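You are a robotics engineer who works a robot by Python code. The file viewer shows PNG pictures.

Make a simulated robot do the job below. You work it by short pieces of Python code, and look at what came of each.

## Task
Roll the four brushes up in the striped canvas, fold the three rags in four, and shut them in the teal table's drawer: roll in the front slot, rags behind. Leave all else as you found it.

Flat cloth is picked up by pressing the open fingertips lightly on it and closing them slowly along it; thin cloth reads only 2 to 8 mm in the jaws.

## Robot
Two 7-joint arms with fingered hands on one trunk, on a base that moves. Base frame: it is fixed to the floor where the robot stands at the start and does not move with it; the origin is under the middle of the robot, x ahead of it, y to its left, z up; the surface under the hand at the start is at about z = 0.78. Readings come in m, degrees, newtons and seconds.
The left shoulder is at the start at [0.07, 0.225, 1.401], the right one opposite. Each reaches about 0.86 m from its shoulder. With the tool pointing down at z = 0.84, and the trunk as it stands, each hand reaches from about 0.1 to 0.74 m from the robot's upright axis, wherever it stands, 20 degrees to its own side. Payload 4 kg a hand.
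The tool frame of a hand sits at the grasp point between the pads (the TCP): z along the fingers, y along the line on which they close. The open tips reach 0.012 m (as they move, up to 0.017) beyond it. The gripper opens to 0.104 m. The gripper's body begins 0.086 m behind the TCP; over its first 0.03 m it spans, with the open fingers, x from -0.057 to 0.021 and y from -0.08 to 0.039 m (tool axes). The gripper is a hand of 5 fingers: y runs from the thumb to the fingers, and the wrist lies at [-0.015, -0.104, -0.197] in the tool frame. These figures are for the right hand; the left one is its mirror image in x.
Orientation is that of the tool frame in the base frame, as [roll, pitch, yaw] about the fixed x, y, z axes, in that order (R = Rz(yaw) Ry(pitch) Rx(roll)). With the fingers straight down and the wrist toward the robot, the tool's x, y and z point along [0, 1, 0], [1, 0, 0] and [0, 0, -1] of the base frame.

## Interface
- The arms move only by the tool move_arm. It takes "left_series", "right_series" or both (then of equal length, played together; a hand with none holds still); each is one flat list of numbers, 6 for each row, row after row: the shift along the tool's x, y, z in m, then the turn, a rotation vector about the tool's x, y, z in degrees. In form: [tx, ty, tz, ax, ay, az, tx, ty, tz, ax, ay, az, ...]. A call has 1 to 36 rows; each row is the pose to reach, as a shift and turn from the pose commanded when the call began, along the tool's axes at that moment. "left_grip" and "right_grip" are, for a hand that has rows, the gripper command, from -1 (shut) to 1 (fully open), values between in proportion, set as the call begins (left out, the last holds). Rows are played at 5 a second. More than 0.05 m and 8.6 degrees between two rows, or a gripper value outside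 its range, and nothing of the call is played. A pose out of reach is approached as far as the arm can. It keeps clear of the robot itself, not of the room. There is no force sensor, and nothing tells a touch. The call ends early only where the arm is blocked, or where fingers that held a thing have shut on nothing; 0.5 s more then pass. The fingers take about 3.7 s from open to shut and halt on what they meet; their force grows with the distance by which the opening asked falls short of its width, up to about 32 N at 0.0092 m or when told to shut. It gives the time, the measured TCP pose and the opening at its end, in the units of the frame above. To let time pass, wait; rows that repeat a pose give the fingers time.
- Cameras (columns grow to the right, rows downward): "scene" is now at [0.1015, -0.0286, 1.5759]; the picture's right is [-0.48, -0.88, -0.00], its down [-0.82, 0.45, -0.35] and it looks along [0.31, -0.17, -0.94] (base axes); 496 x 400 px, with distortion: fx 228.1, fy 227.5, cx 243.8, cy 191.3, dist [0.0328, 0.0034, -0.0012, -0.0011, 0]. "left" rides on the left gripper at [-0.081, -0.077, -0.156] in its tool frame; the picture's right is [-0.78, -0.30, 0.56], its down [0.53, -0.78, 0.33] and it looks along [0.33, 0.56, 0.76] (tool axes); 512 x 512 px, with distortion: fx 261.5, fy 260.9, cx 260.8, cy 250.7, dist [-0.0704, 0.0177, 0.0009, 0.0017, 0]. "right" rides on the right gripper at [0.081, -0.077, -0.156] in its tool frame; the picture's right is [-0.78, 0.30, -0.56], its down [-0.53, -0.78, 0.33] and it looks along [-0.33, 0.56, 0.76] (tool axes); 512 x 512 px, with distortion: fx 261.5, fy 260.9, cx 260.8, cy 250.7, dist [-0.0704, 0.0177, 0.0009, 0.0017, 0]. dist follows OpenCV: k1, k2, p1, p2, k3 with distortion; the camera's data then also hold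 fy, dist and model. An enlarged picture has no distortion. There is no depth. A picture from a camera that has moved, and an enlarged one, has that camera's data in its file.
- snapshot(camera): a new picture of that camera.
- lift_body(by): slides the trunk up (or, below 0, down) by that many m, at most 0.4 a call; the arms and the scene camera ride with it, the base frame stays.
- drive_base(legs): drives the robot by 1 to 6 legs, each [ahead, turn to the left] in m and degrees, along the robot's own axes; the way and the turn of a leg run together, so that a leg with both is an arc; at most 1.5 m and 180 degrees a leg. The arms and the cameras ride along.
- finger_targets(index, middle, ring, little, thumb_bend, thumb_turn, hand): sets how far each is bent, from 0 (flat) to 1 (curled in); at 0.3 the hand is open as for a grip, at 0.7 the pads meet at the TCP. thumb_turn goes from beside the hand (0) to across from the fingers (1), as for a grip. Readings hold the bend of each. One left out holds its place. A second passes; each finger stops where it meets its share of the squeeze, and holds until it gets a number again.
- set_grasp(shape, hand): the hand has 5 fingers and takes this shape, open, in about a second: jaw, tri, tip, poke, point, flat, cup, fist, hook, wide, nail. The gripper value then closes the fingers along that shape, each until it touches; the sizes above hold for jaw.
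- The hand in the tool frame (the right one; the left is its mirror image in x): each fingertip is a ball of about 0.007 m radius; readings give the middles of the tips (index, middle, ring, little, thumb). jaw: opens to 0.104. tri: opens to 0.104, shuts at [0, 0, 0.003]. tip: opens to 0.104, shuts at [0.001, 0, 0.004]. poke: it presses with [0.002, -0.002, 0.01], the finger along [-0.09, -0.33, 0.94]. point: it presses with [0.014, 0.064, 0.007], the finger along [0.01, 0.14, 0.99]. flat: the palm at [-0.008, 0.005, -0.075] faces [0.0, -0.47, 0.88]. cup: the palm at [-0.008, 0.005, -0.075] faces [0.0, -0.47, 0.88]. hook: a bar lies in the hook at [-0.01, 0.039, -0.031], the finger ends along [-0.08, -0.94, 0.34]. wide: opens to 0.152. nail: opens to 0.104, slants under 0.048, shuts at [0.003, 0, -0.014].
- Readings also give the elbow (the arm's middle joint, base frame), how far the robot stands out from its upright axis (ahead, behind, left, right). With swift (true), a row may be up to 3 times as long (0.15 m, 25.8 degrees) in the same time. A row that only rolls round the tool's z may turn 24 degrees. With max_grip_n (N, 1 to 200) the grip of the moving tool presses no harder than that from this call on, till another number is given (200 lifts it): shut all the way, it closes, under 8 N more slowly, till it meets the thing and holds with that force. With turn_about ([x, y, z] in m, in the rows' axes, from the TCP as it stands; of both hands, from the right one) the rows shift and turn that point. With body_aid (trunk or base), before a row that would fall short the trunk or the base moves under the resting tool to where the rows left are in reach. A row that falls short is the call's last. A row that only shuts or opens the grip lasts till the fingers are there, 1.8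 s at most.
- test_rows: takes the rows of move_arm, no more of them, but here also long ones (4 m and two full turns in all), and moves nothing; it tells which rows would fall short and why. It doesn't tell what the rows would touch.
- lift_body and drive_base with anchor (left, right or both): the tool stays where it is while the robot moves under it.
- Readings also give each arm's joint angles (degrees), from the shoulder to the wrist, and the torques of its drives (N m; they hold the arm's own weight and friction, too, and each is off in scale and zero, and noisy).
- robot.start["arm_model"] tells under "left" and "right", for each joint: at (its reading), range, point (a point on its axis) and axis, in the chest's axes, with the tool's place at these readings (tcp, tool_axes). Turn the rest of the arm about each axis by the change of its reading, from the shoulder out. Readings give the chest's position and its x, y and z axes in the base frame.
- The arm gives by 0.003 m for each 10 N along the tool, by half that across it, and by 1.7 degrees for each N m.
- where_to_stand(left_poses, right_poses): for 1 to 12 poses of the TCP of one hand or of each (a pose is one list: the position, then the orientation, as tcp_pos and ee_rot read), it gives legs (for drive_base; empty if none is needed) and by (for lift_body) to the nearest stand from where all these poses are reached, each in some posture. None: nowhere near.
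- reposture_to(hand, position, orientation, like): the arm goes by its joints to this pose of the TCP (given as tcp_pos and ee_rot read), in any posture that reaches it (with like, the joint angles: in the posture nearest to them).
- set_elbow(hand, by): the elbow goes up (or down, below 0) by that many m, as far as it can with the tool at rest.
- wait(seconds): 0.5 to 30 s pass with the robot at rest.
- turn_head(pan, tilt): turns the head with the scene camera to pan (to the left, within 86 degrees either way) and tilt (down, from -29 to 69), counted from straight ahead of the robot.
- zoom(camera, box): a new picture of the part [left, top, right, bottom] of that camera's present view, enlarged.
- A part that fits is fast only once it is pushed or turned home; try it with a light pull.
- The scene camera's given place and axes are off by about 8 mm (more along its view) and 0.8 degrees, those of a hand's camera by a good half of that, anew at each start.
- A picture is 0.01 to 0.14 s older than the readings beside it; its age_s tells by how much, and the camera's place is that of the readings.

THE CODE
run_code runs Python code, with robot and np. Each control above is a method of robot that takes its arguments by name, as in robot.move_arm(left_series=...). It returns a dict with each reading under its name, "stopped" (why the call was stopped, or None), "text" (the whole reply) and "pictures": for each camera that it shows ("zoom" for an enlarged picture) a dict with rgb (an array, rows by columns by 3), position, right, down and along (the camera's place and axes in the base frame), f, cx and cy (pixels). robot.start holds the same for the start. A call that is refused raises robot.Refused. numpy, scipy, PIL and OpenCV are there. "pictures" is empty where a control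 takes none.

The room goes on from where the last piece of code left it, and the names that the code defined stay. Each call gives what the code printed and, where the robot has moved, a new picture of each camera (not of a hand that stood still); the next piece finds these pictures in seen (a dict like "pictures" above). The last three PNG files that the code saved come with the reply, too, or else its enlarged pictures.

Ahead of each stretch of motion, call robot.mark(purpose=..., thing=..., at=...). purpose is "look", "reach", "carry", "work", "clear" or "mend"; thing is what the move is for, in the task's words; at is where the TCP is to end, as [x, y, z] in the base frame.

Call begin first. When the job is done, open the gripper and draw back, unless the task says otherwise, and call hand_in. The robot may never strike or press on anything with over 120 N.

Request:
begin()

```text
The code runs in /workdir/runs/start0.
t: 0.0
left_tcp_pos: [0.3044, -0.0204, 0.8196]
left_ee_rot: [-180.0, 0.0, 90.0]
left_opening: 0.1035
left_shape: jaw
left_bend: [0.3, 0.3, 0.3, 0.3, 0.3, 0.97]
left_fingertips: [[-0.0059, 0.058, 0.0024], [0.0115, 0.0588, 0.0036], [0.0278, 0.0601, 0.0002], [0.0426, 0.0574, -0.0187], [0.0001, -0.059, 0.0023]]
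left_joint angles: [2.7, 12.8, -70.2, 93.9, -29.5, -72.1, 77.9]
left_joint torques: [3.75, -3.81, 1.17, 6.67, -0.76, 0.2, 0.04]
left_elbow: [0.092, 0.28, 1.076]
right_tcp_pos: [0.2867, -0.3348, 0.9045]
right_ee_rot: [180.0, 0.0, 90.0]
right_opening: 0.1038
right_shape: jaw
right_bend: [0.3, 0.3, 0.3, 0.3, 0.3, 0.97]
right_fingertips: [[0.0063, 0.0586, 0.0036], [-0.0109, 0.0587, 0.0043], [-0.0281, 0.0583, 0.0001], [-0.0426, 0.0574, -0.0189], [0.0002, -0.058, 0.0024]]
right_joint angles: [-41.2, 16.3, 15.4, 122.5, 25.4, -47.4, -5.0]
right_joint torques: [-2.48, 3.41, 3.19, 6.71, 0.01, 0.67, 0.01]
right_elbow: [-0.123, -0.323, 1.151]
trunk travel left (down, up): [-0.896, 0.044]
robot x, y, heading: [-0.0019, -0.0025, -0.3]
stands out: [0.38, 0.27, 0.35, 0.4]
chest position: [0.0001, -0.0001, 1.4011]
chest axes: [[1.0, 0.0, -0.0001], [0.0, 1.0, 0.0001], [0.0001, -0.0001, 1.0]]
head pan, tilt: [-29.0, 69.4]
at 0 s; pictures: scene, right, left
```

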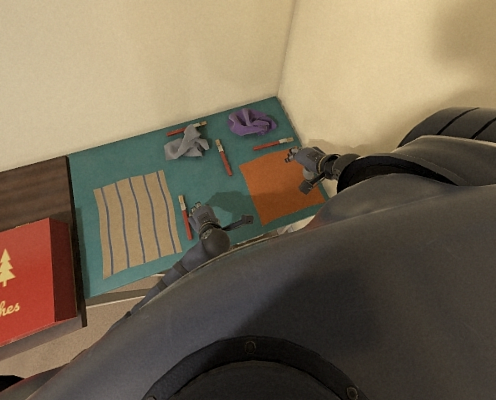

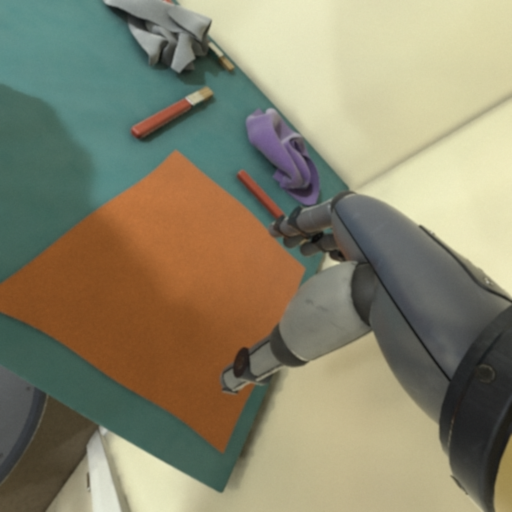

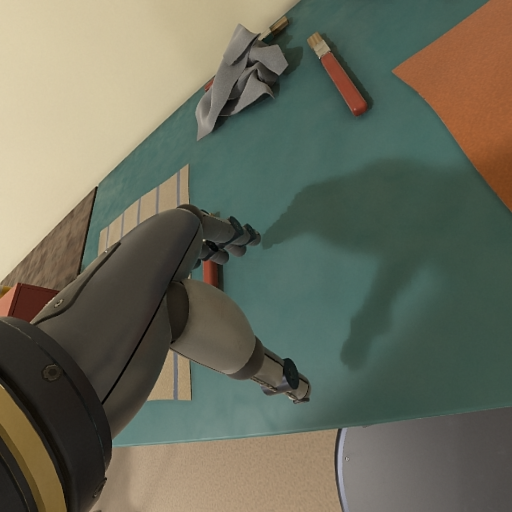

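```python
import json
print(robot.start.keys())
for k,v in robot.start['pictures'].items():
    print(k,{a:(b if a!='rgb' else b.shape) for a,b in v.items()})
print(robot.start['arm_model'])
print([m for m in dir(robot) if not m.startswith('_')])
z1=robot.zoom(camera='scene',box=[60,80,340,310])
print({a:(b if a!='rgb' else b.shape) for a,b in z1['pictures']['zoom'].items()})
print(z1['text'])
```

```text
dict_keys(['stopped', 'text', 't', 'left_tcp_pos', 'left_ee_rot', 'left_opening', 'left_shape', 'left_bend', 'left_fingertips', 'left_joint angles', 'left_joint torques', 'left_elbow', 'right_tcp_pos', 'right_ee_rot', 'right_opening', 'right_shape', 'right_bend', 'right_fingertips', 'right_joint angles', 'right_joint torques', 'right_elbow', 'trunk travel left (down, up)', 'robot x, y, heading', 'stands out', 'chest position', 'chest axes', 'head pan, tilt', 'pictures', 'arm_model'])
scene {'position': array([ 0.1015, -0.0286,  1.5759]), 'right': array([-4.842e-01, -8.750e-01, -1.000e-04]), 'down': array([-0.8192,  0.4533, -0.3512]), 'along': array([ 0.3073, -0.17  , -0.9363]), 'f': 228.1, 'cx': 243.8, 'cy': 191.3, 'fy': 227.5, 'dist': array([ 0.0328,  0.0034, -0.0012, -0.0011,  0.    ]), 'model': 'radial', 'age_s': 0.029, 'rgb': (400, 496, 3)}
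right {'position': array([ 0.209 , -0.2529,  1.0604]), 'right': array([ 0.2974, -0.7762,  0.556 ]), 'down': array([-0.7766, -0.5354, -0.3321]), 'along': array([ 0.5554, -0.3331, -0.762 ]), 'f': 261.5, 'cx': 260.8, 'cy': 250.7, 'fy': 260.9, 'dist': array([-0.0704,  0.0177,  0.0009,  0.0017,  0.    ]), 'model': 'radial', 'age_s': 0.021, 'rgb': (512, 512, 3)}
left {'position': array([ 0.2268, -0.1012,  0.9758]), 'right': array([-0.2961, -0.7759, -0.5569]), 'down': array([-0.7774,  0.5345, -0.3315]), 'along': array([ 0.5549,  0.3348, -0.7615]), 'f': 261.5, 'cx': 260.8, 'cy': 250.7, 'fy': 260.9, 'dist': array([-0.0704,  0.0177,  0.0009,  0.0017,  0.    ]), 'model': 'radial', 'age_s': 0.02, 'rgb': (512, 512, 3)}
{'left': {'at': [2.69, 12.83, -70.22, 93.87, -29.46, -72.07, 77.94], 'range': [[-66.0, 170.0], [-23.0, 147.0], [-147.0, 147.0], [2.0, 144.0], [-164.0, 164.0], [-115.0, 115.0], [-172.0, 172.0]], 'point': [[0.0699, 0.1551, 0.0001], [0.0699, 0.2251, 0.0], [0.0745, 0.2471, -0.0964], [0.092, 0.28, -0.3252], [0.1275, 0.1909, -0.3575], [0.2, -0.0052, -0.3841], [0.2331, -0.0052, -0.4281]], 'axis': [[0.0, -1.0, 0.0001], [0.9989, 0.0, 0.047], [-0.0458, -0.222, 0.974], [-0.9364, -0.3299, -0.1192], [-0.3439, 0.9304, 0.1266], [-0.7813, -0.2088, -0.5881], [-0.6014, 0.0, 0.799]], 'slides': [False, False, False, False, False, False, False], 'tcp': [0.3043, -0.0202, -0.5815], 'tool_axes': [[0.0, 1.0, 0.0001], [1.0, 0.0, -0.0005], [-0.0005, 0.0001, -1.0]]}, 'right': {'at': [-41.21, 16.3, 15.37, 122.55, 25.35, -47.39, -4.96], 'range': [[-66.0, 170.0], [-23.0, 147.0], [-147.0, 147.0], [2.0, 144.0], [-164.0, 164.0], [-115.0, 115.0], [-172.0, 172.0]], 'point': [[0.0699, -0.1549, 0.0001], [0.0699, -0.2249, 0.0001], [0.0073, -0.2527, -0.0714], [-0.1233, -0.3226, -0.2498], [-0.0271, -0.3363, -0.2781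], [0.1822, -0.3497, -0.2991], [0.2153, -0.3497, -0.3431]], 'axis': [[0.0, -1.0, 0.0001], [-0.7523, 0.0001, 0.6588], [-0.6324, -0.2807, -0.722], [-0.0211, -0.9255, 0.3782], [0.993, -0.0634, -0.0999], [-0.0689, -0.9963, -0.0523], [0.6015, 0.0003, -0.7989]], 'slides': [False, False, False, False, False, False, False], 'tcp': [0.2866, -0.3347, -0.4964], 'tool_axes': [[-0.0002, 1.0, 0.0003], [1.0, 0.0002, -0.0004], [-0.0004, 0.0003, -1.0]]}}
['Refused', 'start']
{'position': array([ 0.1015, -0.0286,  1.5759]), 'right': array([-4.842e-01, -8.750e-01, -1.000e-04]), 'down': array([-0.8192,  0.4533, -0.3512]), 'along': array([ 0.3073, -0.17  , -0.9363]), 'f': 394.0, 'cx': 320.2, 'cy': 190.4, 'age_s': 0.029, 'rgb': (394, 496, 3)}
1.73 times; it has an f, cx and cy of its own
at 0 s; pictures: 002_zoom.png
```

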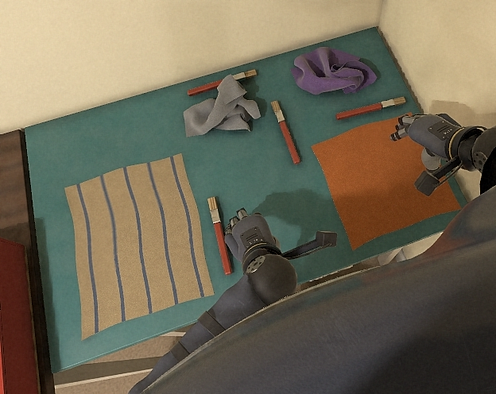

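```python
import cv2
from PIL import Image, ImageDraw
from scipy.spatial.transform import Rotation as Rot
np.set_printoptions(precision=4,suppress=True,linewidth=160)
def camK(p):
    return np.array([[p['f'],0,p['cx']],[0,p.get('fy',p['f']),p['cy']],[0,0,1.]]), np.array(p.get('dist',np.zeros(5)),float)
def camR(p):
    return np.stack([p['right'],p['down'],p['along']])
def proj(p,P):
    P=np.atleast_2d(np.array(P,float)); K,d=camK(p)
    c=(P-p['position'])@camR(p).T
    z=np.where(c[:,2]>1e-3,c[:,2],np.nan)
    x=c[:,0]/z;y=c[:,1]/z;r2=x*x+y*y
    rad=1+d[0]*r2+d[1]*r2*r2+d[4]*r2**3
    xd=x*rad+2*d[2]*x*y+d[3]*(r2+2*x*x); yd=y*rad+d[2]*(r2+2*y*y)+2*d[3]*x*y
    return np.stack([K[0,0]*xd+K[0,2],K[1,1]*yd+K[1,2]],1)
def ray(p,uv):
    K,d=camK(p)
    n=cv2.undistortPoints(np.array(uv,float).reshape(-1,1,2),K,d).reshape(-1,2)
    v=np.c_[n,np.ones(len(n))]@camR(p)
    return v/np.linalg.norm(v,axis=1,keepdims=True)
def hit(p,uv,z=0.78):
    v=ray(p,uv); t=(z-p['position'][2])/v[:,2]
    return p['position']+v*t[:,None]
def tri(obs):
    A=np.zeros((3,3));b=np.zeros(3);L=[]
    for p,uv in obs:
        v=ray(p,uv)[0];M=np.eye(3)-np.outer(v,v);A+=M;b+=M@p['position'];L.append((M,p['position']))
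    X=np.linalg.solve(A,b)
    return X,[round(float(np.linalg.norm(M@(X-o))),4) for M,o in L]
def ortho(ps,xr=(0.12,0.72),yr=(-0.55,0.45),z=0.78,res=0.001,name=None,grid=0.05):
    # image: up=+x, left=+y
    if isinstance(ps,dict): ps=[ps]
    xs=np.arange(xr[1],xr[0],-res);ys=np.arange(yr[1],yr[0],-res)
    X,Y=np.meshgrid(xs,ys,indexing='ij')
    P=np.stack([X.ravel(),Y.ravel(),np.full(X.size,z)],1)
    out=np.zeros(X.shape+(3,),np.uint8)
    for p in ps:
        uv=np.nan_to_num(proj(p,P),nan=-100).astype(np.float32).reshape(X.shape+(2,))
        im=cv2.remap(p['rgb'],uv[...,0],uv[...,1],cv2.INTER_CUBIC)
        h,w=p['rgb'].shape[:2]
        m=(uv[...,0]>=1)&(uv[...,0]<w-2)&(uv[...,1]>=1)&(uv[...,1]<h-2)
        out[m]=im[m]
    if name:
        im=Image.fromarray(out).convert('RGBA');ov=Image.new('RGBA',im.size,(0,0,0,0));dr=ImageDraw.Draw(ov)
        if grid:
            for x in np.arange(np.ceil(xr[0]/grid)*grid,xr[1],grid):
                r=(xr[1]-x)/res;dr.line([(0,r),(im.size[0],r)],fill=(255,255,255,60));dr.text((2,r-10),'%.2f'%x,fill=(255,255,0,255))
            for y in np.arange(np.ceil(yr[0]/grid)*grid,yr[1],grid):
                c=(yr[1]-y)/res;dr.line([(c,0),(c,im.size[1])],fill=(255,255,255,60));dr.text((c+2,2),'%.2f'%y,fill=(255,255,0,255))
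        Image.alpha_composite(im,ov).convert('RGB').save(name)
    return out
def zoom(cam,box): return robot.zoom(camera=cam,box=[int(b) for b in box])['pictures']['zoom']
def tiles(cam,box,size=90,step=75):
    T=[]
    for u in np.arange(box[0],box[2]-size+step,step):
        for v in np.arange(box[1],box[3]-size*0.8+step*0.8,step*0.8):
            T.append(zoom(cam,[u,v,u+size,v+size*0.8]))
    return T
S0=robot.start['pictures']
T0=tiles('scene',[60,80,345,315],size=100,step=85)
print(len(T0))
ortho([S0['scene']]+T0,xr=(0.1,0.75),yr=(-0.6,0.5),name='o_scene.png')
ortho([S0['left']],xr=(0.1,0.75),yr=(-0.6,0.5),name='o_left.png')
ortho([S0['right']],xr=(0.1,0.75),yr=(-0.6,0.5),name='o_right.png');
```

```text
16
at 0 s; pictures: o_scene.png, o_left.png, o_right.png
```

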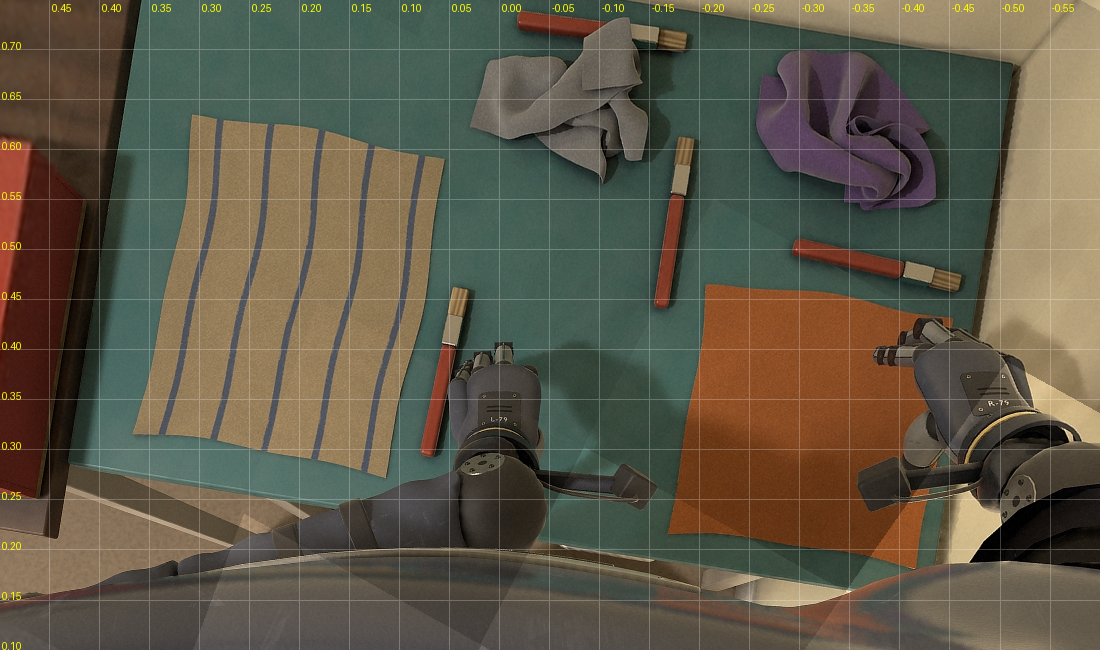

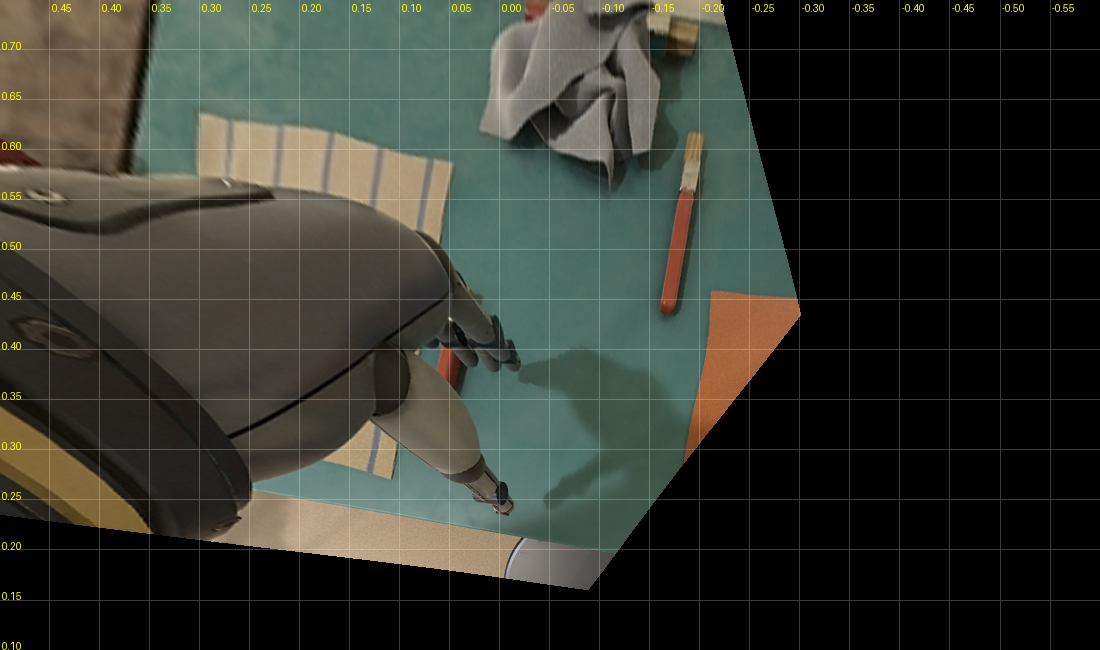

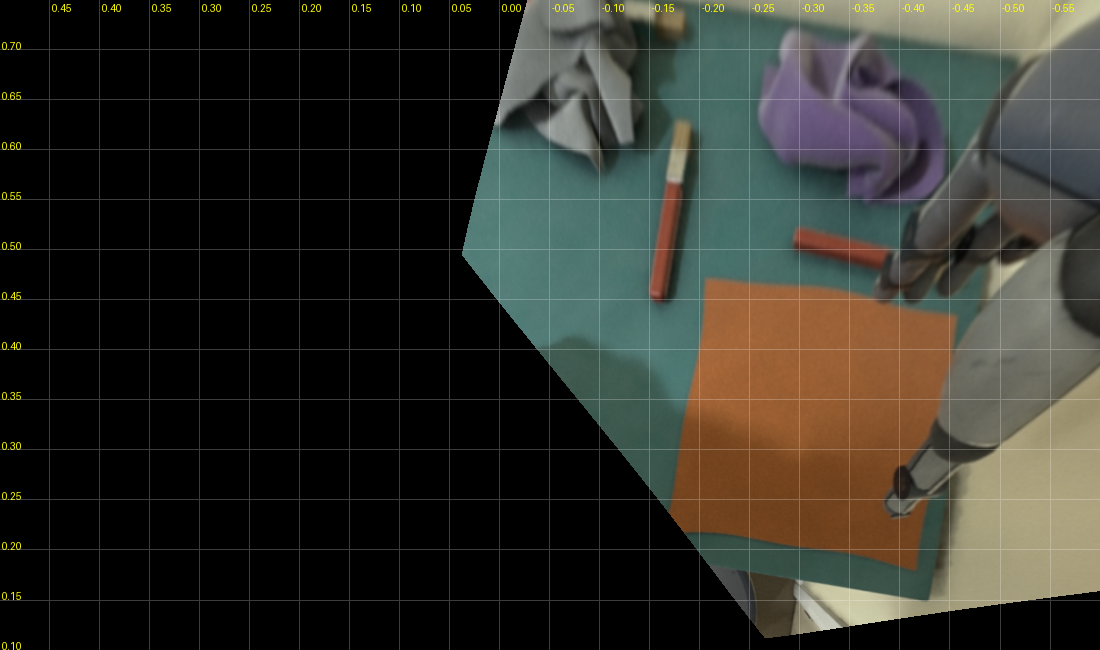

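```python
def save(p,name,s=2):
    im=Image.fromarray(p['rgb']); im=im.resize((int(im.size[0]*s),int(im.size[1]*s)),Image.LANCZOS); im.save(name)
a=zoom('scene',[150,105,230,170]);save(a,'a.png')
b=zoom('scene',[215,95,300,160]);save(b,'b.png')
c=zoom('scene',[60,190,340,380]);save(c,'c.png')
```

```text
at 0 s; pictures: a.png, b.png, c.png
```

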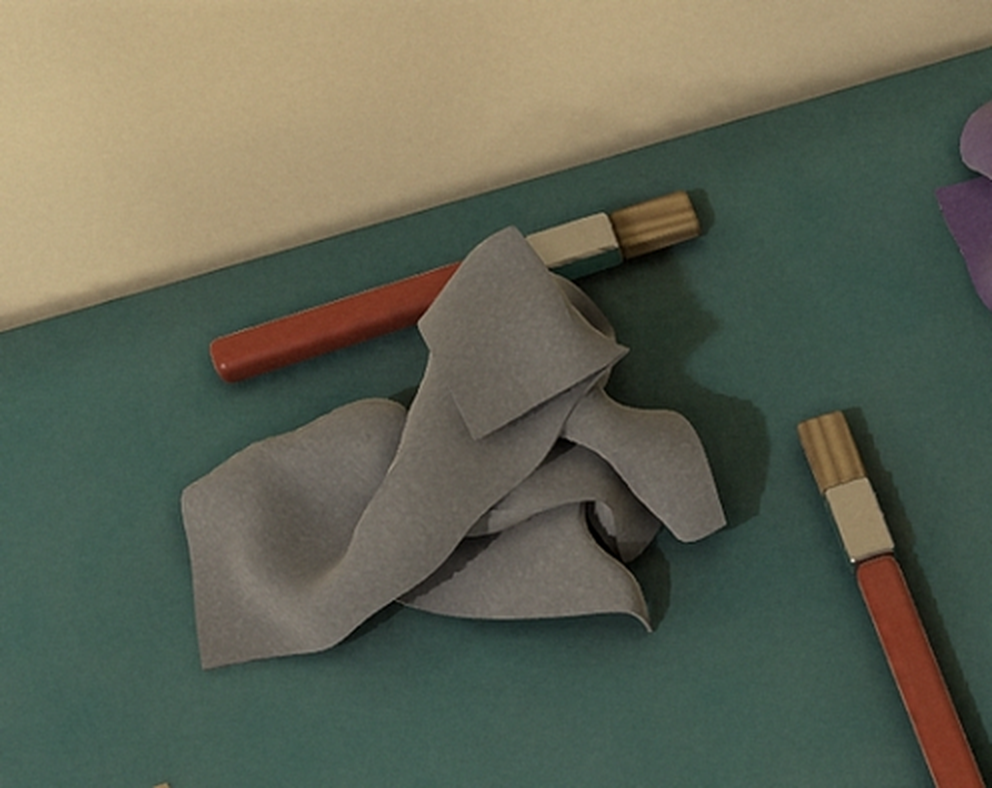

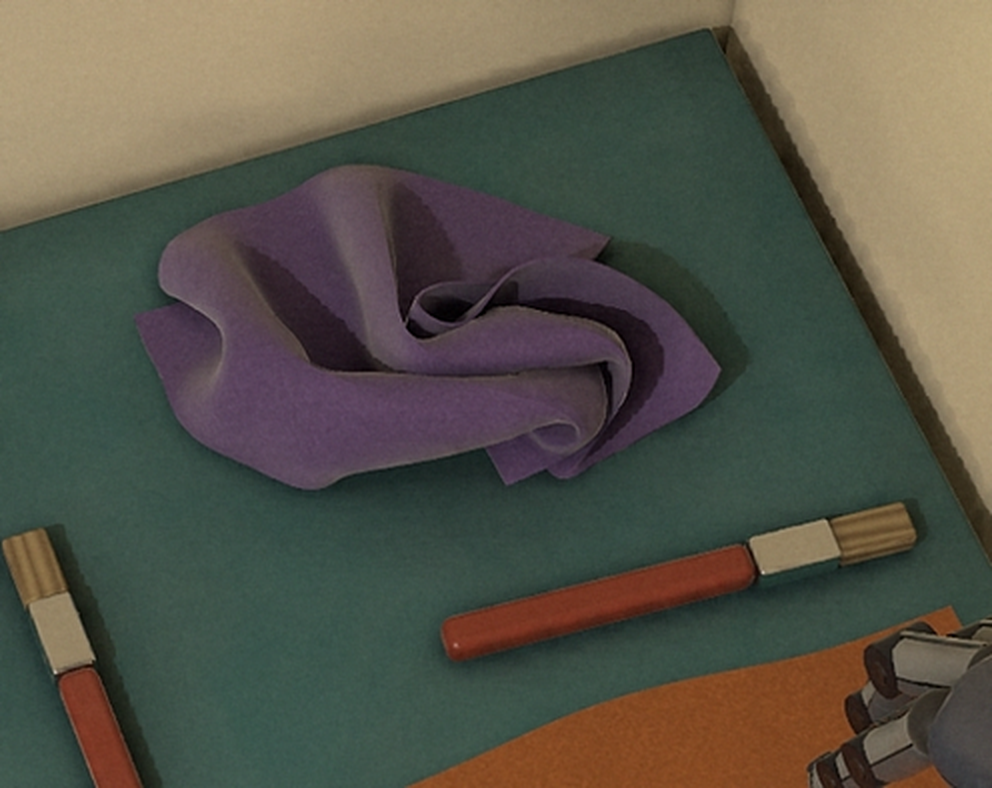

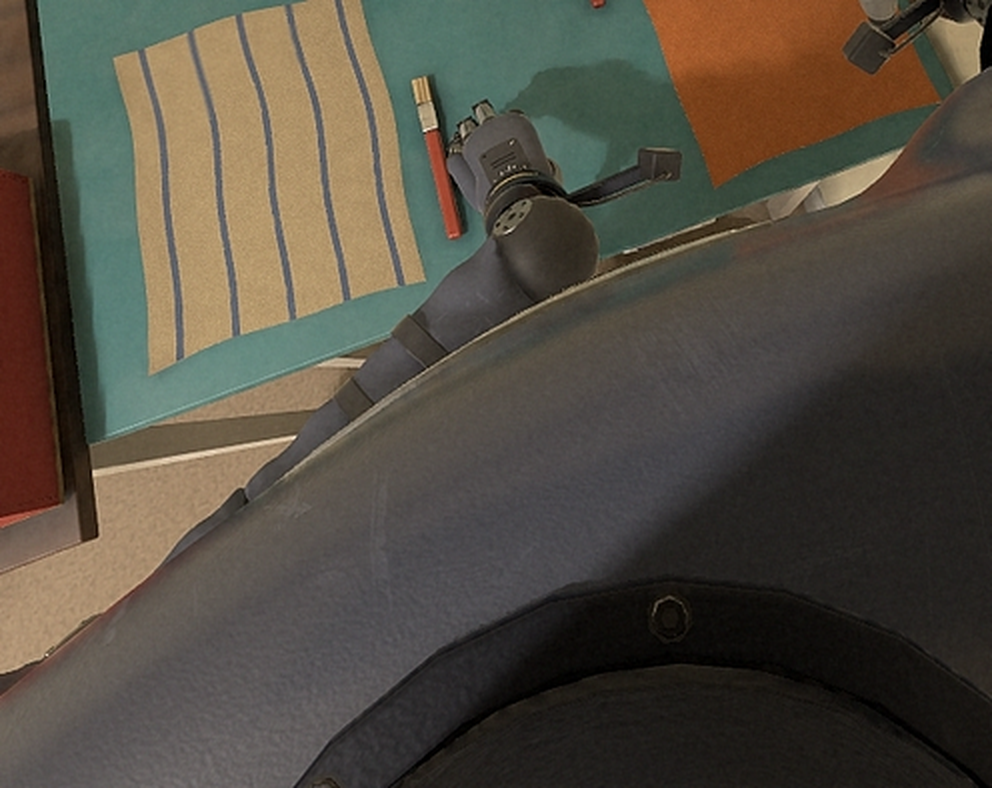

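```python
def zoom_at(cam,P,half=0.05,pic=None):
    p=pic if pic is not None else robot.snapshot(camera=cam)['pictures'][cam]
    uv=proj(p,P)[0]; d=np.dot(np.array(P)-p['position'],p['along']); h,w=p['rgb'].shape[:2]
    r=max(half/d*p['f'],w/12); rv=r*h/w
    u0=np.clip(uv[0]-r,0,w-2*r);v0=np.clip(uv[1]-rv,0,h-2*rv)
    return zoom(cam,[u0,v0,u0+2*r,v0+2*rv])
def montage(ims,name,cols=3):
    h=max(i.shape[0] for i in ims);w=max(i.shape[1] for i in ims);rows=(len(ims)+cols-1)//cols
    M=np.zeros((rows*h,cols*w,3),np.uint8)
    for k,i in enumerate(ims): M[(k//cols)*h:(k//cols)*h+i.shape[0],(k%cols)*w:(k%cols)*w+i.shape[1]]=i
    Image.fromarray(M).save(name)
zl=zoom_at('left',[0.527,-0.175,0.785],0.11,S0['left']); zr=zoom_at('right',[0.527,-0.175,0.785],0.11,S0['right']); zs=zoom_at('scene',[0.527,-0.175,0.785],0.11,S0['scene'])
zl2=zoom_at('left',[0.68,-0.1,0.8],0.13,S0['left']); zr2=zoom_at('right',[0.68,-0.1,0.8],0.13,S0['right']); zr3=zoom_at('right',[0.62,-0.35,0.8],0.13,S0['right'])
montage([z['rgb'] for z in (zl,zr,zs,zl2,zr2,zr3)],'a.png')
ortho([S0['scene']]+T0,xr=(0.55,0.9),yr=(-0.6,0.5),name='o_scene.png');
```

```text
at 0 s; pictures: a.png, o_scene.png
```

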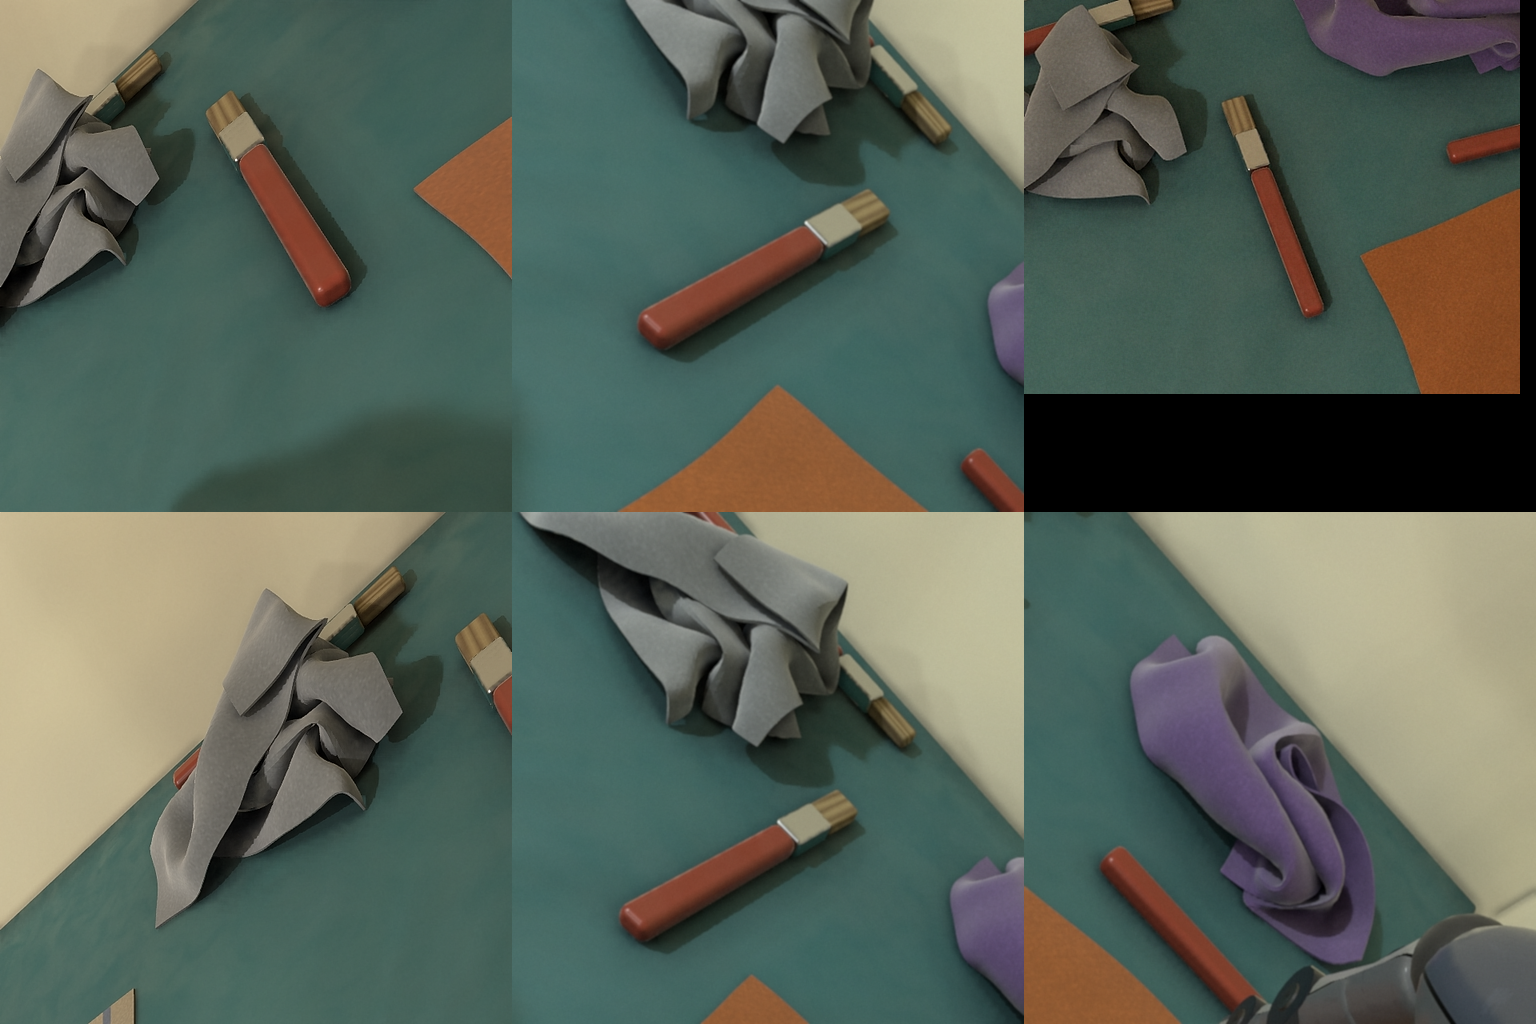

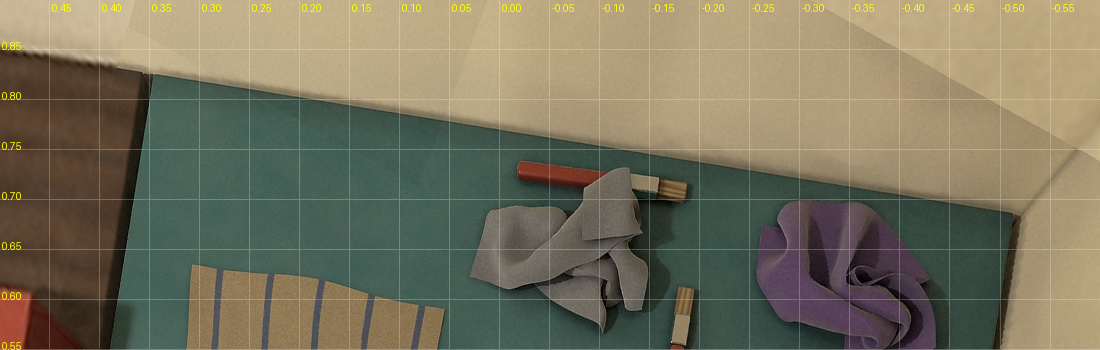

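```python
feat={'o_fl':[0.465,-0.207,0.781],'o_fr':[0.432,-0.455,0.781],'o_nl':[0.216,-0.168,0.781],'o_nr':[0.181,-0.417,0.781],
      'c_fl':[0.634,0.305,0.781],'c_fr':[0.589,0.052,0.781],'c_nr':[0.272,0.11,0.781],'c_nl':[0.316,0.365,0.781],'t_br':[0.688,-0.516,0.78],'t_bl':[0.825,0.347,0.78]}
want=[('scene',k) for k in feat]+[('left',k) for k in ('o_fl','c_fl','c_fr','c_nr','t_bl')]+[('right',k) for k in ('o_fl','o_fr','o_nr','t_br')]
ZZ=[];ims=[]
def crop(z,P,r=64,s=2,lab=''):
    uv=proj(z,P)[0];u0=int(round(uv[0]))-r;v0=int(round(uv[1]))-r
    im=Image.fromarray(z['rgb']).crop((u0,v0,u0+2*r,v0+2*r)).resize((2*r*s,2*r*s),Image.BICUBIC)
    ImageDraw.Draw(im).text((2,2),lab,fill=(255,255,0))
    return np.array(im),(u0,v0,s)
for cam,k in want:
    z=zoom_at(cam,feat[k],0.01,S0[cam]); im,o=crop(z,feat[k],lab=cam+' '+k); ZZ.append((cam,k,z,o)); ims.append(im)
montage(ims,'a.png',cols=5)
```

```text
at 0 s; pictures: a.png
```

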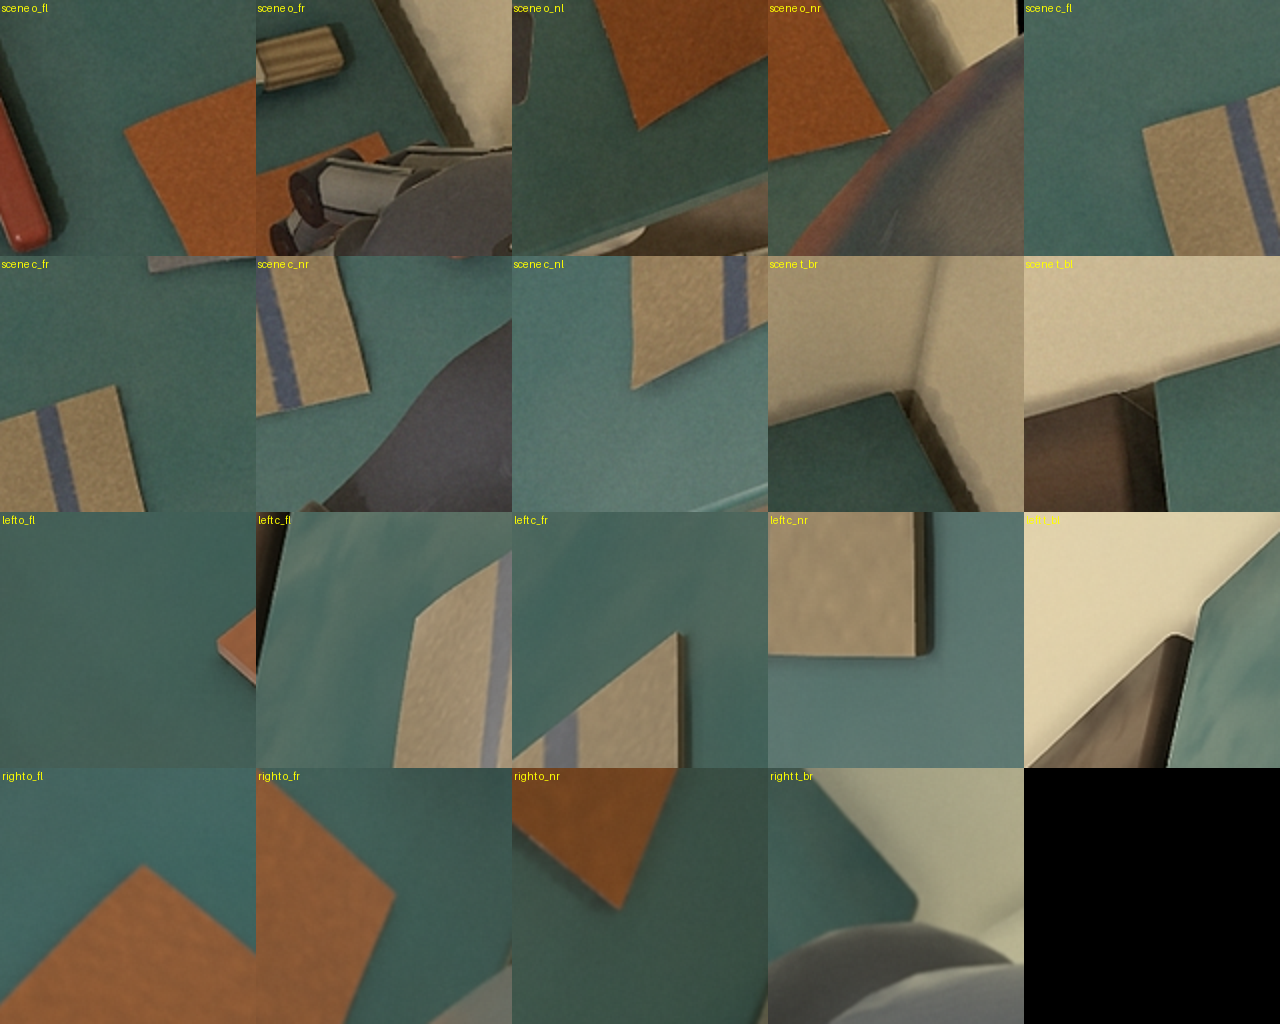

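```python
from scipy.optimize import least_squares
clicks=[(124,131),(378,131),(639,130),(891,133),(1143,129),(117,385),(370,393),(632,390),(894,391),(1155,381),
        (218,640),(415,618),(678,632),(916,655),(1203,603),(143,864),(396,895),(620,910),(921,900)]
OBS=[]  # (cam, pic, name, uv)
def meta(p): return {k:v for k,v in p.items() if k!='rgb'}
for i,((cam,k,z,(u0,v0,s)),c) in enumerate(zip(ZZ,clicks)):
    u=(c[0]-(i%5)*256+0.5)/s-0.5+u0; v=(c[1]-(i//5)*256+0.5)/s-0.5+v0
    OBS.append((cam,meta(z),k,(u,v)))
for cam,z,pts in [('left',zl,[(219,135),(247,112),(264,138),(236,160)]),('right',zr,[(327,203),(348,223),(314,244),(294,222)]),('scene',zs,[(212,135),(233,129),(245,164),(224,169)])]:
    for j,uv in enumerate(pts): OBS.append((cam,meta(z),'b2f%d'%j,uv))
CAL={c:np.zeros(6) for c in ('scene','left','right')}
def corr(p,cam,c=None):
    c=CAL[cam] if c is None else c
    R=camR(p); U,_,Vt=np.linalg.svd(R); R=U@Vt; q=dict(p)
    q['position']=p['position']+R.T@c[:3]
    R2=(R.T@Rot.from_rotvec(c[3:]).as_matrix()).T
    q['right'],q['down'],q['along']=R2
    return q
ZT=0.78
def BA(verbose=True,zprior=0.004):
    global ZT,PTS
    names=sorted({o[2] for o in OBS}); cams=['scene','left','right']
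    X0=[]
    for n in names:
        o=[o for o in OBS if o[2]==n][0]; X0.append(hit(o[1],o[3],0.785)[0])
    x0=np.r_[np.zeros(18),0.78,np.array(X0).ravel()]
    def f(x):
        r=[]
        for i,c in enumerate(cams):
            s=1 if c=='scene' else 0.55
            r+=list(x[6*i:6*i+3]/(np.array([0.004,0.004,0.007])*s))+list(x[6*i+3:6*i+6]/(np.radians(0.5)*s))
        r.append((x[18]-0.78)/zprior)
        P=x[19:].reshape(-1,3)
        for n,p in zip(names,P):
            if n[:2] in('o_','c_'): r.append((p[2]-x[18]-0.002)/0.0005)
            if n[:2]=='t_': r.append((p[2]-x[18])/0.001)
        for cam,pic,n,uv in OBS:
            i=cams.index(cam);q=corr(pic,cam,x[6*i:6*i+6]);p=P[names.index(n)]
            d=np.linalg.norm(p-q['position']);sig=np.hypot(1.0,0.0006*q['f']/d)*(3 if n[:2]=='t_' else 1)
            r+=list((proj(q,p)[0]-uv)/sig)
        return np.array(r)
    s=least_squares(f,x0,x_scale=0.01,loss='soft_l1',f_scale=2.0)
    for i,c in enumerate(cams): CAL[c]=s.x[6*i:6*i+6]
    ZT=s.x[18];PTS=dict(zip(names,s.x[19:].reshape(-1,3)))
    if verbose:
        print('cost',s.cost,'ZT',ZT,'n',len(s.fun),'max',np.abs(s.fun).max())
        for c in cams: print(c,CAL[c][:3]*1000,np.degrees(CAL[c][3:]))
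        for n in names: print(n,PTS[n])
BA()
```

```text
cost 6.727275825927885 ZT 0.7798554649873987 n 91 max 1.4840304380980585
scene [1.1703 0.0064 1.7887] [0.0126 0.1973 0.3859]
left [-3.2649 -1.0332 -0.0411] [ 0.0439 -0.0202 -0.2612]
right [-0.4172  2.6379  2.6014] [-0.3296 -0.0618 -0.1918]
b2f0 [ 0.5772 -0.1786  0.7906]
b2f1 [ 0.5727 -0.1925  0.7926]
b2f2 [ 0.5452 -0.1879  0.7921]
b2f3 [ 0.5502 -0.1746  0.7903]
c_fl [0.6354 0.3003 0.782 ]
c_fr [0.5888 0.0494 0.7819]
c_nl [0.3177 0.3624 0.7819]
c_nr [0.272  0.1107 0.7818]
o_fl [ 0.4625 -0.2097  0.7819]
o_fr [ 0.4273 -0.456   0.7818]
o_nl [ 0.2143 -0.1697  0.7819]
o_nr [ 0.1775 -0.4162  0.7818]
t_bl [0.8277 0.337  0.7797]
t_br [ 0.6813 -0.5196  0.7798]
at 0 s; pictures: none, as the robot has not moved
```

```python
TH=np.radians(-9.7)
RT=Rot.from_euler('z',TH).as_matrix()      # table frame (u,v,z) -> base
def B(p): return np.array(p,float)@RT.T     # table -> base
def Tb(p): return np.array(p,float)@RT      # base -> table
AM=robot.start['arm_model']
def fk(hand,q):
    m=AM[hand];R=np.eye(3);t=np.zeros(3);pts=[];axs=[]
    for i in range(7):
        a=np.array(m['axis'][i]);a=a/np.linalg.norm(a);p=np.array(m['point'][i])
        pts.append(R@p+t);axs.append(R@a)
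        Ri=Rot.from_rotvec(a*np.radians(q[i]-m['at'][i])).as_matrix()
        t=R@(p-Ri@p)+t;R=R@Ri
    return R@np.array(m['tcp'])+t,R@np.array(m['tool_axes']).T,np.array(pts),np.array(axs)
def ik(hand,P,Rm,chest,head,q0,iters=80,qref=None):
    Rc=Rot.from_euler('z',head).as_matrix();P=Rc.T@(P-chest);Rm=Rc.T@Rm
    rg=np.array(AM[hand]['range']);q=np.array(q0,float);qref=q.copy() if qref is None else np.array(qref,float)
    for it in range(iters):
        p,R,pts,axs=fk(hand,q)
        e=np.r_[P-p,0.3*Rot.from_matrix(Rm@R.T).as_rotvec()]
        J=np.r_[np.cross(axs,p-pts).T,0.3*axs.T]
        Ji=J.T@np.linalg.inv(J@J.T+1e-4*np.eye(6))
        g=np.radians(qref-q)*0.03+np.radians(np.maximum(0,rg[:,0]+15-q)-np.maximum(0,q-rg[:,1]+15))*0.3
        dq=Ji@e+(np.eye(7)-Ji@J)@g*(it<iters-10)
        dq*=min(1,0.3/max(1e-9,np.abs(dq).max()))
        q=np.clip(q+np.degrees(dq),rg[:,0],rg[:,1])
    p,R,pts,axs=fk(hand,q)
    return q,np.linalg.norm(P-p),np.degrees(np.linalg.norm(Rot.from_matrix(Rm@R.T).as_rotvec())),pts@Rc.T+chest
R0=np.array([[0,1,0],[1,0,0],[0,0,-1.]]).T
def ORI(yaw=0,pitch=0,roll=0):
    # table frame. yaw: closing axis (thumb->fingers) from +u toward +v; pitch>0: wrist leans to the finger side; roll>0: wrist leans to the right (-v at yaw 0)
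    return RT@Rot.from_euler('z',yaw,degrees=True).as_matrix()@Rot.from_euler('y',pitch,degrees=True).as_matrix()@Rot.from_euler('x',roll,degrees=True).as_matrix()@R0
for h in ('left','right'):
    p,R,pts,axs=fk(h,AM[h]['at']); print(h,p,np.linalg.norm(pts[3]-pts[1]),np.linalg.norm(pts[5]-pts[3]),(pts[5]-p)@R,(pts[6]-p)@R)
for n,p in PTS.items(): print(n,Tb(p))
QN={'left':[0,25,-20,100,0,-50,20],'right':[0,25,20,100,0,-50,-20]}
print(AM['left']['at'],AM['right']['at'])
def rep(h,P,o,base,zc):
    chest=B([base[0],base[1],zc])
    q,e,a,pts=ik(h,B(P),ORI(*o),chest,TH+np.radians(base[2]),AM[h]['at'] if h=='right' else [-30,16,-20,115,-25,-50,10])
    print(h,P,o,'e %.3f %.1f'%(e,a),np.round(q),'elb',np.round(Tb(pts[3]),2),'wr',np.round(Tb(pts[5]),2))
for base,zc in [((0,0.17,0),1.3),((-0.06,0.2,0),1.25)]:
    print(base,zc)
    rep('right',[0.72,0.06,0.79],(0,-10,0),base,zc)
    rep('right',[0.54,-0.27,0.79],(0,0,0),base,zc)
    rep('right',[0.54,-0.08,0.79],(90,0,0),base,zc)
    rep('left',[0.36,0.12,0.79],(-90,0,0),base,zc)
    for u in (0.27,0.56):
        for pt in (-35,0,45):
            rep('right',[u,0.2,0.80],(0,pt,15),base,zc);rep('left',[u,0.36,0.80],(0,pt,-15),base,zc)
```

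```text
left [ 0.3043 -0.0202 -0.5815] 0.330541162338369 0.31059982292332367 [ 0.015  -0.1044 -0.1973] [ 0.015  -0.0713 -0.1534]
right [ 0.2866 -0.3347 -0.4964] 0.3306380800815296 0.31063668489088664 [-0.0149 -0.1045 -0.1973] [-0.0149 -0.0714 -0.1533]
b2f0 [ 0.5991 -0.0788  0.7906]
b2f1 [ 0.597  -0.0932  0.7926]
b2f2 [ 0.5691 -0.0934  0.7921]
b2f3 [ 0.5717 -0.0795  0.7903]
c_fl [0.5757 0.4031 0.782 ]
c_fr [0.572  0.1479 0.7819]
c_nl [0.2521 0.4108 0.7819]
c_nr [0.2495 0.1549 0.7818]
o_fl [ 0.4913 -0.1287  0.7819]
o_fr [ 0.498  -0.3775  0.7818]
o_nl [ 0.2398 -0.1311  0.7819]
o_nr [ 0.2451 -0.3803  0.7818]
t_bl [0.7591 0.4716 0.7797]
t_br [ 0.7591 -0.3974  0.7798]
[2.69, 12.83, -70.22, 93.87, -29.46, -72.07, 77.94] [-41.21, 16.3, 15.37, 122.55, 25.35, -47.39, -4.96]
(0, 0.17, 0) 1.3
right [0.72, 0.06, 0.79] (0, -10, 0) e 0.000 0.0 [ 39.  -9.  -2.  37. -19. -30.  17.] elb [ 0.29 -0.    1.06] wr [0.58 0.05 0.97]
right [0.54, -0.27, 0.79] (0, 0, 0) e 0.000 0.0 [  9.  26.   8.  75.  35. -53. -17.] elb [ 0.14 -0.2   1.01] wr [ 0.44 -0.28  0.99]
right [0.54, -0.08, 0.79] (90, 0, 0) e 0.000 0.0 [ 31.  16.  -5.  53.  53. -89. -99.] elb [ 0.25 -0.15  1.04] wr [ 0.55 -0.18  0.99]
left [0.36, 0.12, 0.79] (-90, 0, 0) e 0.000 0.0 [  8.   6. -38.  93.  39. -73. -55.] elb [0.13 0.41 0.98] wr [0.38 0.22 0.99]
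right [0.27, 0.2, 0.8] (0, -35, 15) e 0.000 0.0 [-47. -11. -24.  98.  12.  18. -23.] elb [-0.15  0.02  1.07] wr [0.08 0.13 0.89]
left [0.27, 0.36, 0.8] (0, -35, -15) e 0.000 0.0 [-51.  12.  -4. 108.  -8.  17.  24.] elb [-0.17  0.46  1.08] wr [0.08 0.43 0.89]
right [0.27, 0.2, 0.8] (0, 0, 15) e 0.000 0.0 [-40. -14. -27. 115. -26. -43.  22.] elb [-0.12  0.03  1.05] wr [0.17 0.13 0.99]
left [0.27, 0.36, 0.8] (0, 0, -15) e 0.000 0.0 [-42.  24.  -8. 126.  11. -40.  26.] elb [-0.12  0.53  1.06] wr [0.17 0.43 0.99]
right [0.27, 0.2, 0.8] (0, 45, 15) e 0.000 0.0 [  -9.  -12.  -24.  102.   -0. -100.   33.] elb [0.04 0.02 0.98] wr [0.33 0.13 1.01]
left [0.27, 0.36, 0.8] (0, 45, -15) e 0.000 0.0 [ -12.   11.   -3.  112.   24. -104.   19.] elb [0.02 0.46 0.98] wr [0.33 0.43 1.01]
right [0.56, 0.2, 0.8] (0, -35, 15) e 0.000 0.0 [ -2. -21.  -6.  73.   6.  -1. -16.] elb [0.08 0.07 0.99] wr [0.37 0.13 0.89]
left [0.56, 0.36, 0.8] (0, -35, -15) e 0.000 0.0 [ -2.  18. -16.  83.  -1.  -3.  30.] elb [0.08 0.49 0.98] wr [0.37 0.43 0.89]
right [0.56, 0.2, 0.8] (0, 0, 15) e 0.000 0.0 [ 14. -13. -17.  75.  -9. -53.  25.] elb [0.16 0.03 0.99] wr [0.46 0.13 0.99]
left [0.56, 0.36, 0.8] (0, 0, -15) e 0.000 0.0 [ 10.  11.  -7.  85.  22. -56.   9.] elb [0.15 0.46 0.98] wr [0.46 0.43 0.99]
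right [0.56, 0.2, 0.8] (0, 45, 15) e 0.011 0.6 [ 52. -16.  -7.  19.  10. -76.  25.] elb [0.33 0.04 1.12] wr [0.61 0.13 1.01]
left [0.56, 0.36, 0.8] (0, 45, -15) e 0.000 0.0 [ 45.   2.   3.  35.  10. -87.   5.] elb [0.32 0.41 1.08] wr [0.62 0.43 1.01]
(-0.06, 0.2, 0) 1.25
right [0.72, 0.06, 0.79] (0, -10, 0) e 0.002 0.1 [ 60.  -6.  -8.   7. -10. -21.  19.] elb [0.3  0.01 1.1 ] wr [0.58 0.04 0.97]
right [0.54, -0.27, 0.79] (0, 0, 0) e 0.000 0.0 [ 23.  28.   7.  64.  35. -58. -21.] elb [ 0.14 -0.18  0.99] wr [ 0.44 -0.28  0.99]
right [0.54, -0.08, 0.79] (90, 0, 0) e 0.000 0.0 [  48.   16.   -1.   32.   47.  -91. -105.] elb [ 0.26 -0.11  1.05] wr [ 0.55 -0.18  0.99]
left [0.36, 0.12, 0.79] (-90, 0, 0) e 0.000 0.0 [ 17.  -3. -34.  87.  37. -81. -55.] elb [0.12 0.4  0.94] wr [0.38 0.22 0.99]
right [0.27, 0.2, 0.8] (0, -35, 15) e 0.000 0.0 [-44. -13. -20. 111.  10.   2. -21.] elb [-0.2   0.06  1.01] wr [0.08 0.13 0.89]
left [0.27, 0.36, 0.8] (0, -35, -15) e 0.000 0.0 [-45.  11.  -7. 118. -11.   1.  26.] elb [-0.21  0.49  1.01] wr [0.08 0.43 0.89]
right [0.27, 0.2, 0.8] (0, 0, 15) e 0.000 0.0 [-30. -12. -25. 122. -18. -59.  18.] elb [-0.13  0.05  0.96] wr [0.17 0.13 0.99]
left [0.27, 0.36, 0.8] (0, 0, -15) e 0.000 0.0 [-30.  17.  -9. 130.  11. -58.  22.] elb [-0.13  0.52  0.96] wr [0.17 0.43 0.99]
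right [0.27, 0.2, 0.8] (0, 45, 15) e 0.000 0.0 [   2.  -10.  -20.  103.    5. -111.   32.] elb [0.04 0.04 0.93] wr [0.33 0.13 1.01]
left [0.27, 0.36, 0.8] (0, 45, -15) e 0.000 0.0 [   1.   14.  -11.  110.   29. -111.   30.] elb [0.04 0.5  0.93] wr [0.33 0.43 1.01]
right [0.56, 0.2, 0.8] (0, -35, 15) e 0.000 0.0 [  7. -18.  -5.  76.  -2. -12.  -4.] elb [0.07 0.08 0.94] wr [0.37 0.13 0.89]
left [0.56, 0.36, 0.8] (0, -35, -15) e 0.000 0.0 [  7.  15. -18.  83.   3. -13.  26.] elb [0.07 0.5  0.93] wr [0.37 0.43 0.89]
right [0.56, 0.2, 0.8] (0, 0, 15) e 0.000 0.0 [ 24. -12. -13.  72.  -3. -58.  21.] elb [0.16 0.05 0.96] wr [0.46 0.13 0.99]
left [0.56, 0.36, 0.8] (0, 0, -15) e 0.000 0.0 [ 21.   5.  -6.  80.  17. -62.   9.] elb [0.15 0.45 0.95] wr [0.46 0.43 0.99]
right [0.56, 0.2, 0.8] (0, 45, 15) e 0.030 1.2 [ 67. -14.  -3.   2.  11. -73.  21.] elb [0.31 0.05 1.14] wr [0.59 0.13 1.02]
left [0.56, 0.36, 0.8] (0, 45, -15) e 0.016 0.6 [ 59.  -1.   4.  19.   8. -85.   8.] elb [0.3  0.42 1.1 ] wr [0.6  0.43 1.01]
at 0 s; pictures: none, as the robot has not moved
```

```python
robot.mark(purpose='look',thing='floor and desk to the left of the teal table',at=list(robot.start['left_tcp_pos']))
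r=robot.turn_head(pan=80,tilt=50)
print(r['text'])
```

```text
t: 2.3
left_tcp_pos: [0.3044, -0.0204, 0.8196]
left_ee_rot: [-180.0, 0.0, 90.0]
left_opening: 0.1035
left_shape: jaw
left_bend: [0.3, 0.3, 0.3, 0.3, 0.3, 0.97]
left_fingertips: [[-0.0059, 0.058, 0.0024], [0.0115, 0.0588, 0.0036], [0.0278, 0.0601, 0.0002], [0.0426, 0.0574, -0.0187], [0.0001, -0.059, 0.0023]]
left_joint angles: [2.7, 12.8, -70.2, 93.9, -29.5, -72.1, 77.9]
left_joint torques: [3.82, -3.43, 1.11, 6.95, -0.74, 0.21, 0.03]
left_elbow: [0.092, 0.28, 1.076]
right_tcp_pos: [0.2867, -0.3348, 0.9045]
right_ee_rot: [180.0, 0.0, 90.0]
right_opening: 0.1038
right_shape: jaw
right_bend: [0.3, 0.3, 0.3, 0.3, 0.3, 0.97]
right_fingertips: [[0.0063, 0.0586, 0.0036], [-0.0109, 0.0587, 0.0043], [-0.0281, 0.0583, 0.0001], [-0.0426, 0.0574, -0.0189], [0.0002, -0.058, 0.0024]]
right_joint angles: [-41.2, 16.3, 15.4, 122.5, 25.4, -47.4, -5.0]
right_joint torques: [-2.43, 3.67, 3.14, 6.69, 0.03, 0.67, 0.02]
right_elbow: [-0.123, -0.323, 1.151]
trunk travel left (down, up): [-0.896, 0.044]
robot x, y, heading: [-0.0019, -0.0025, -0.3]
stands out: [0.38, 0.27, 0.35, 0.4]
chest position: [0.0001, -0.0001, 1.4011]
chest axes: [[1.0, 0.0, 0.0], [0.0, 1.0, 0.0001], [0.0, -0.0001, 1.0]]
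head pan, tilt: [79.9, 50.0]
at 2 s; pictures: scene
```

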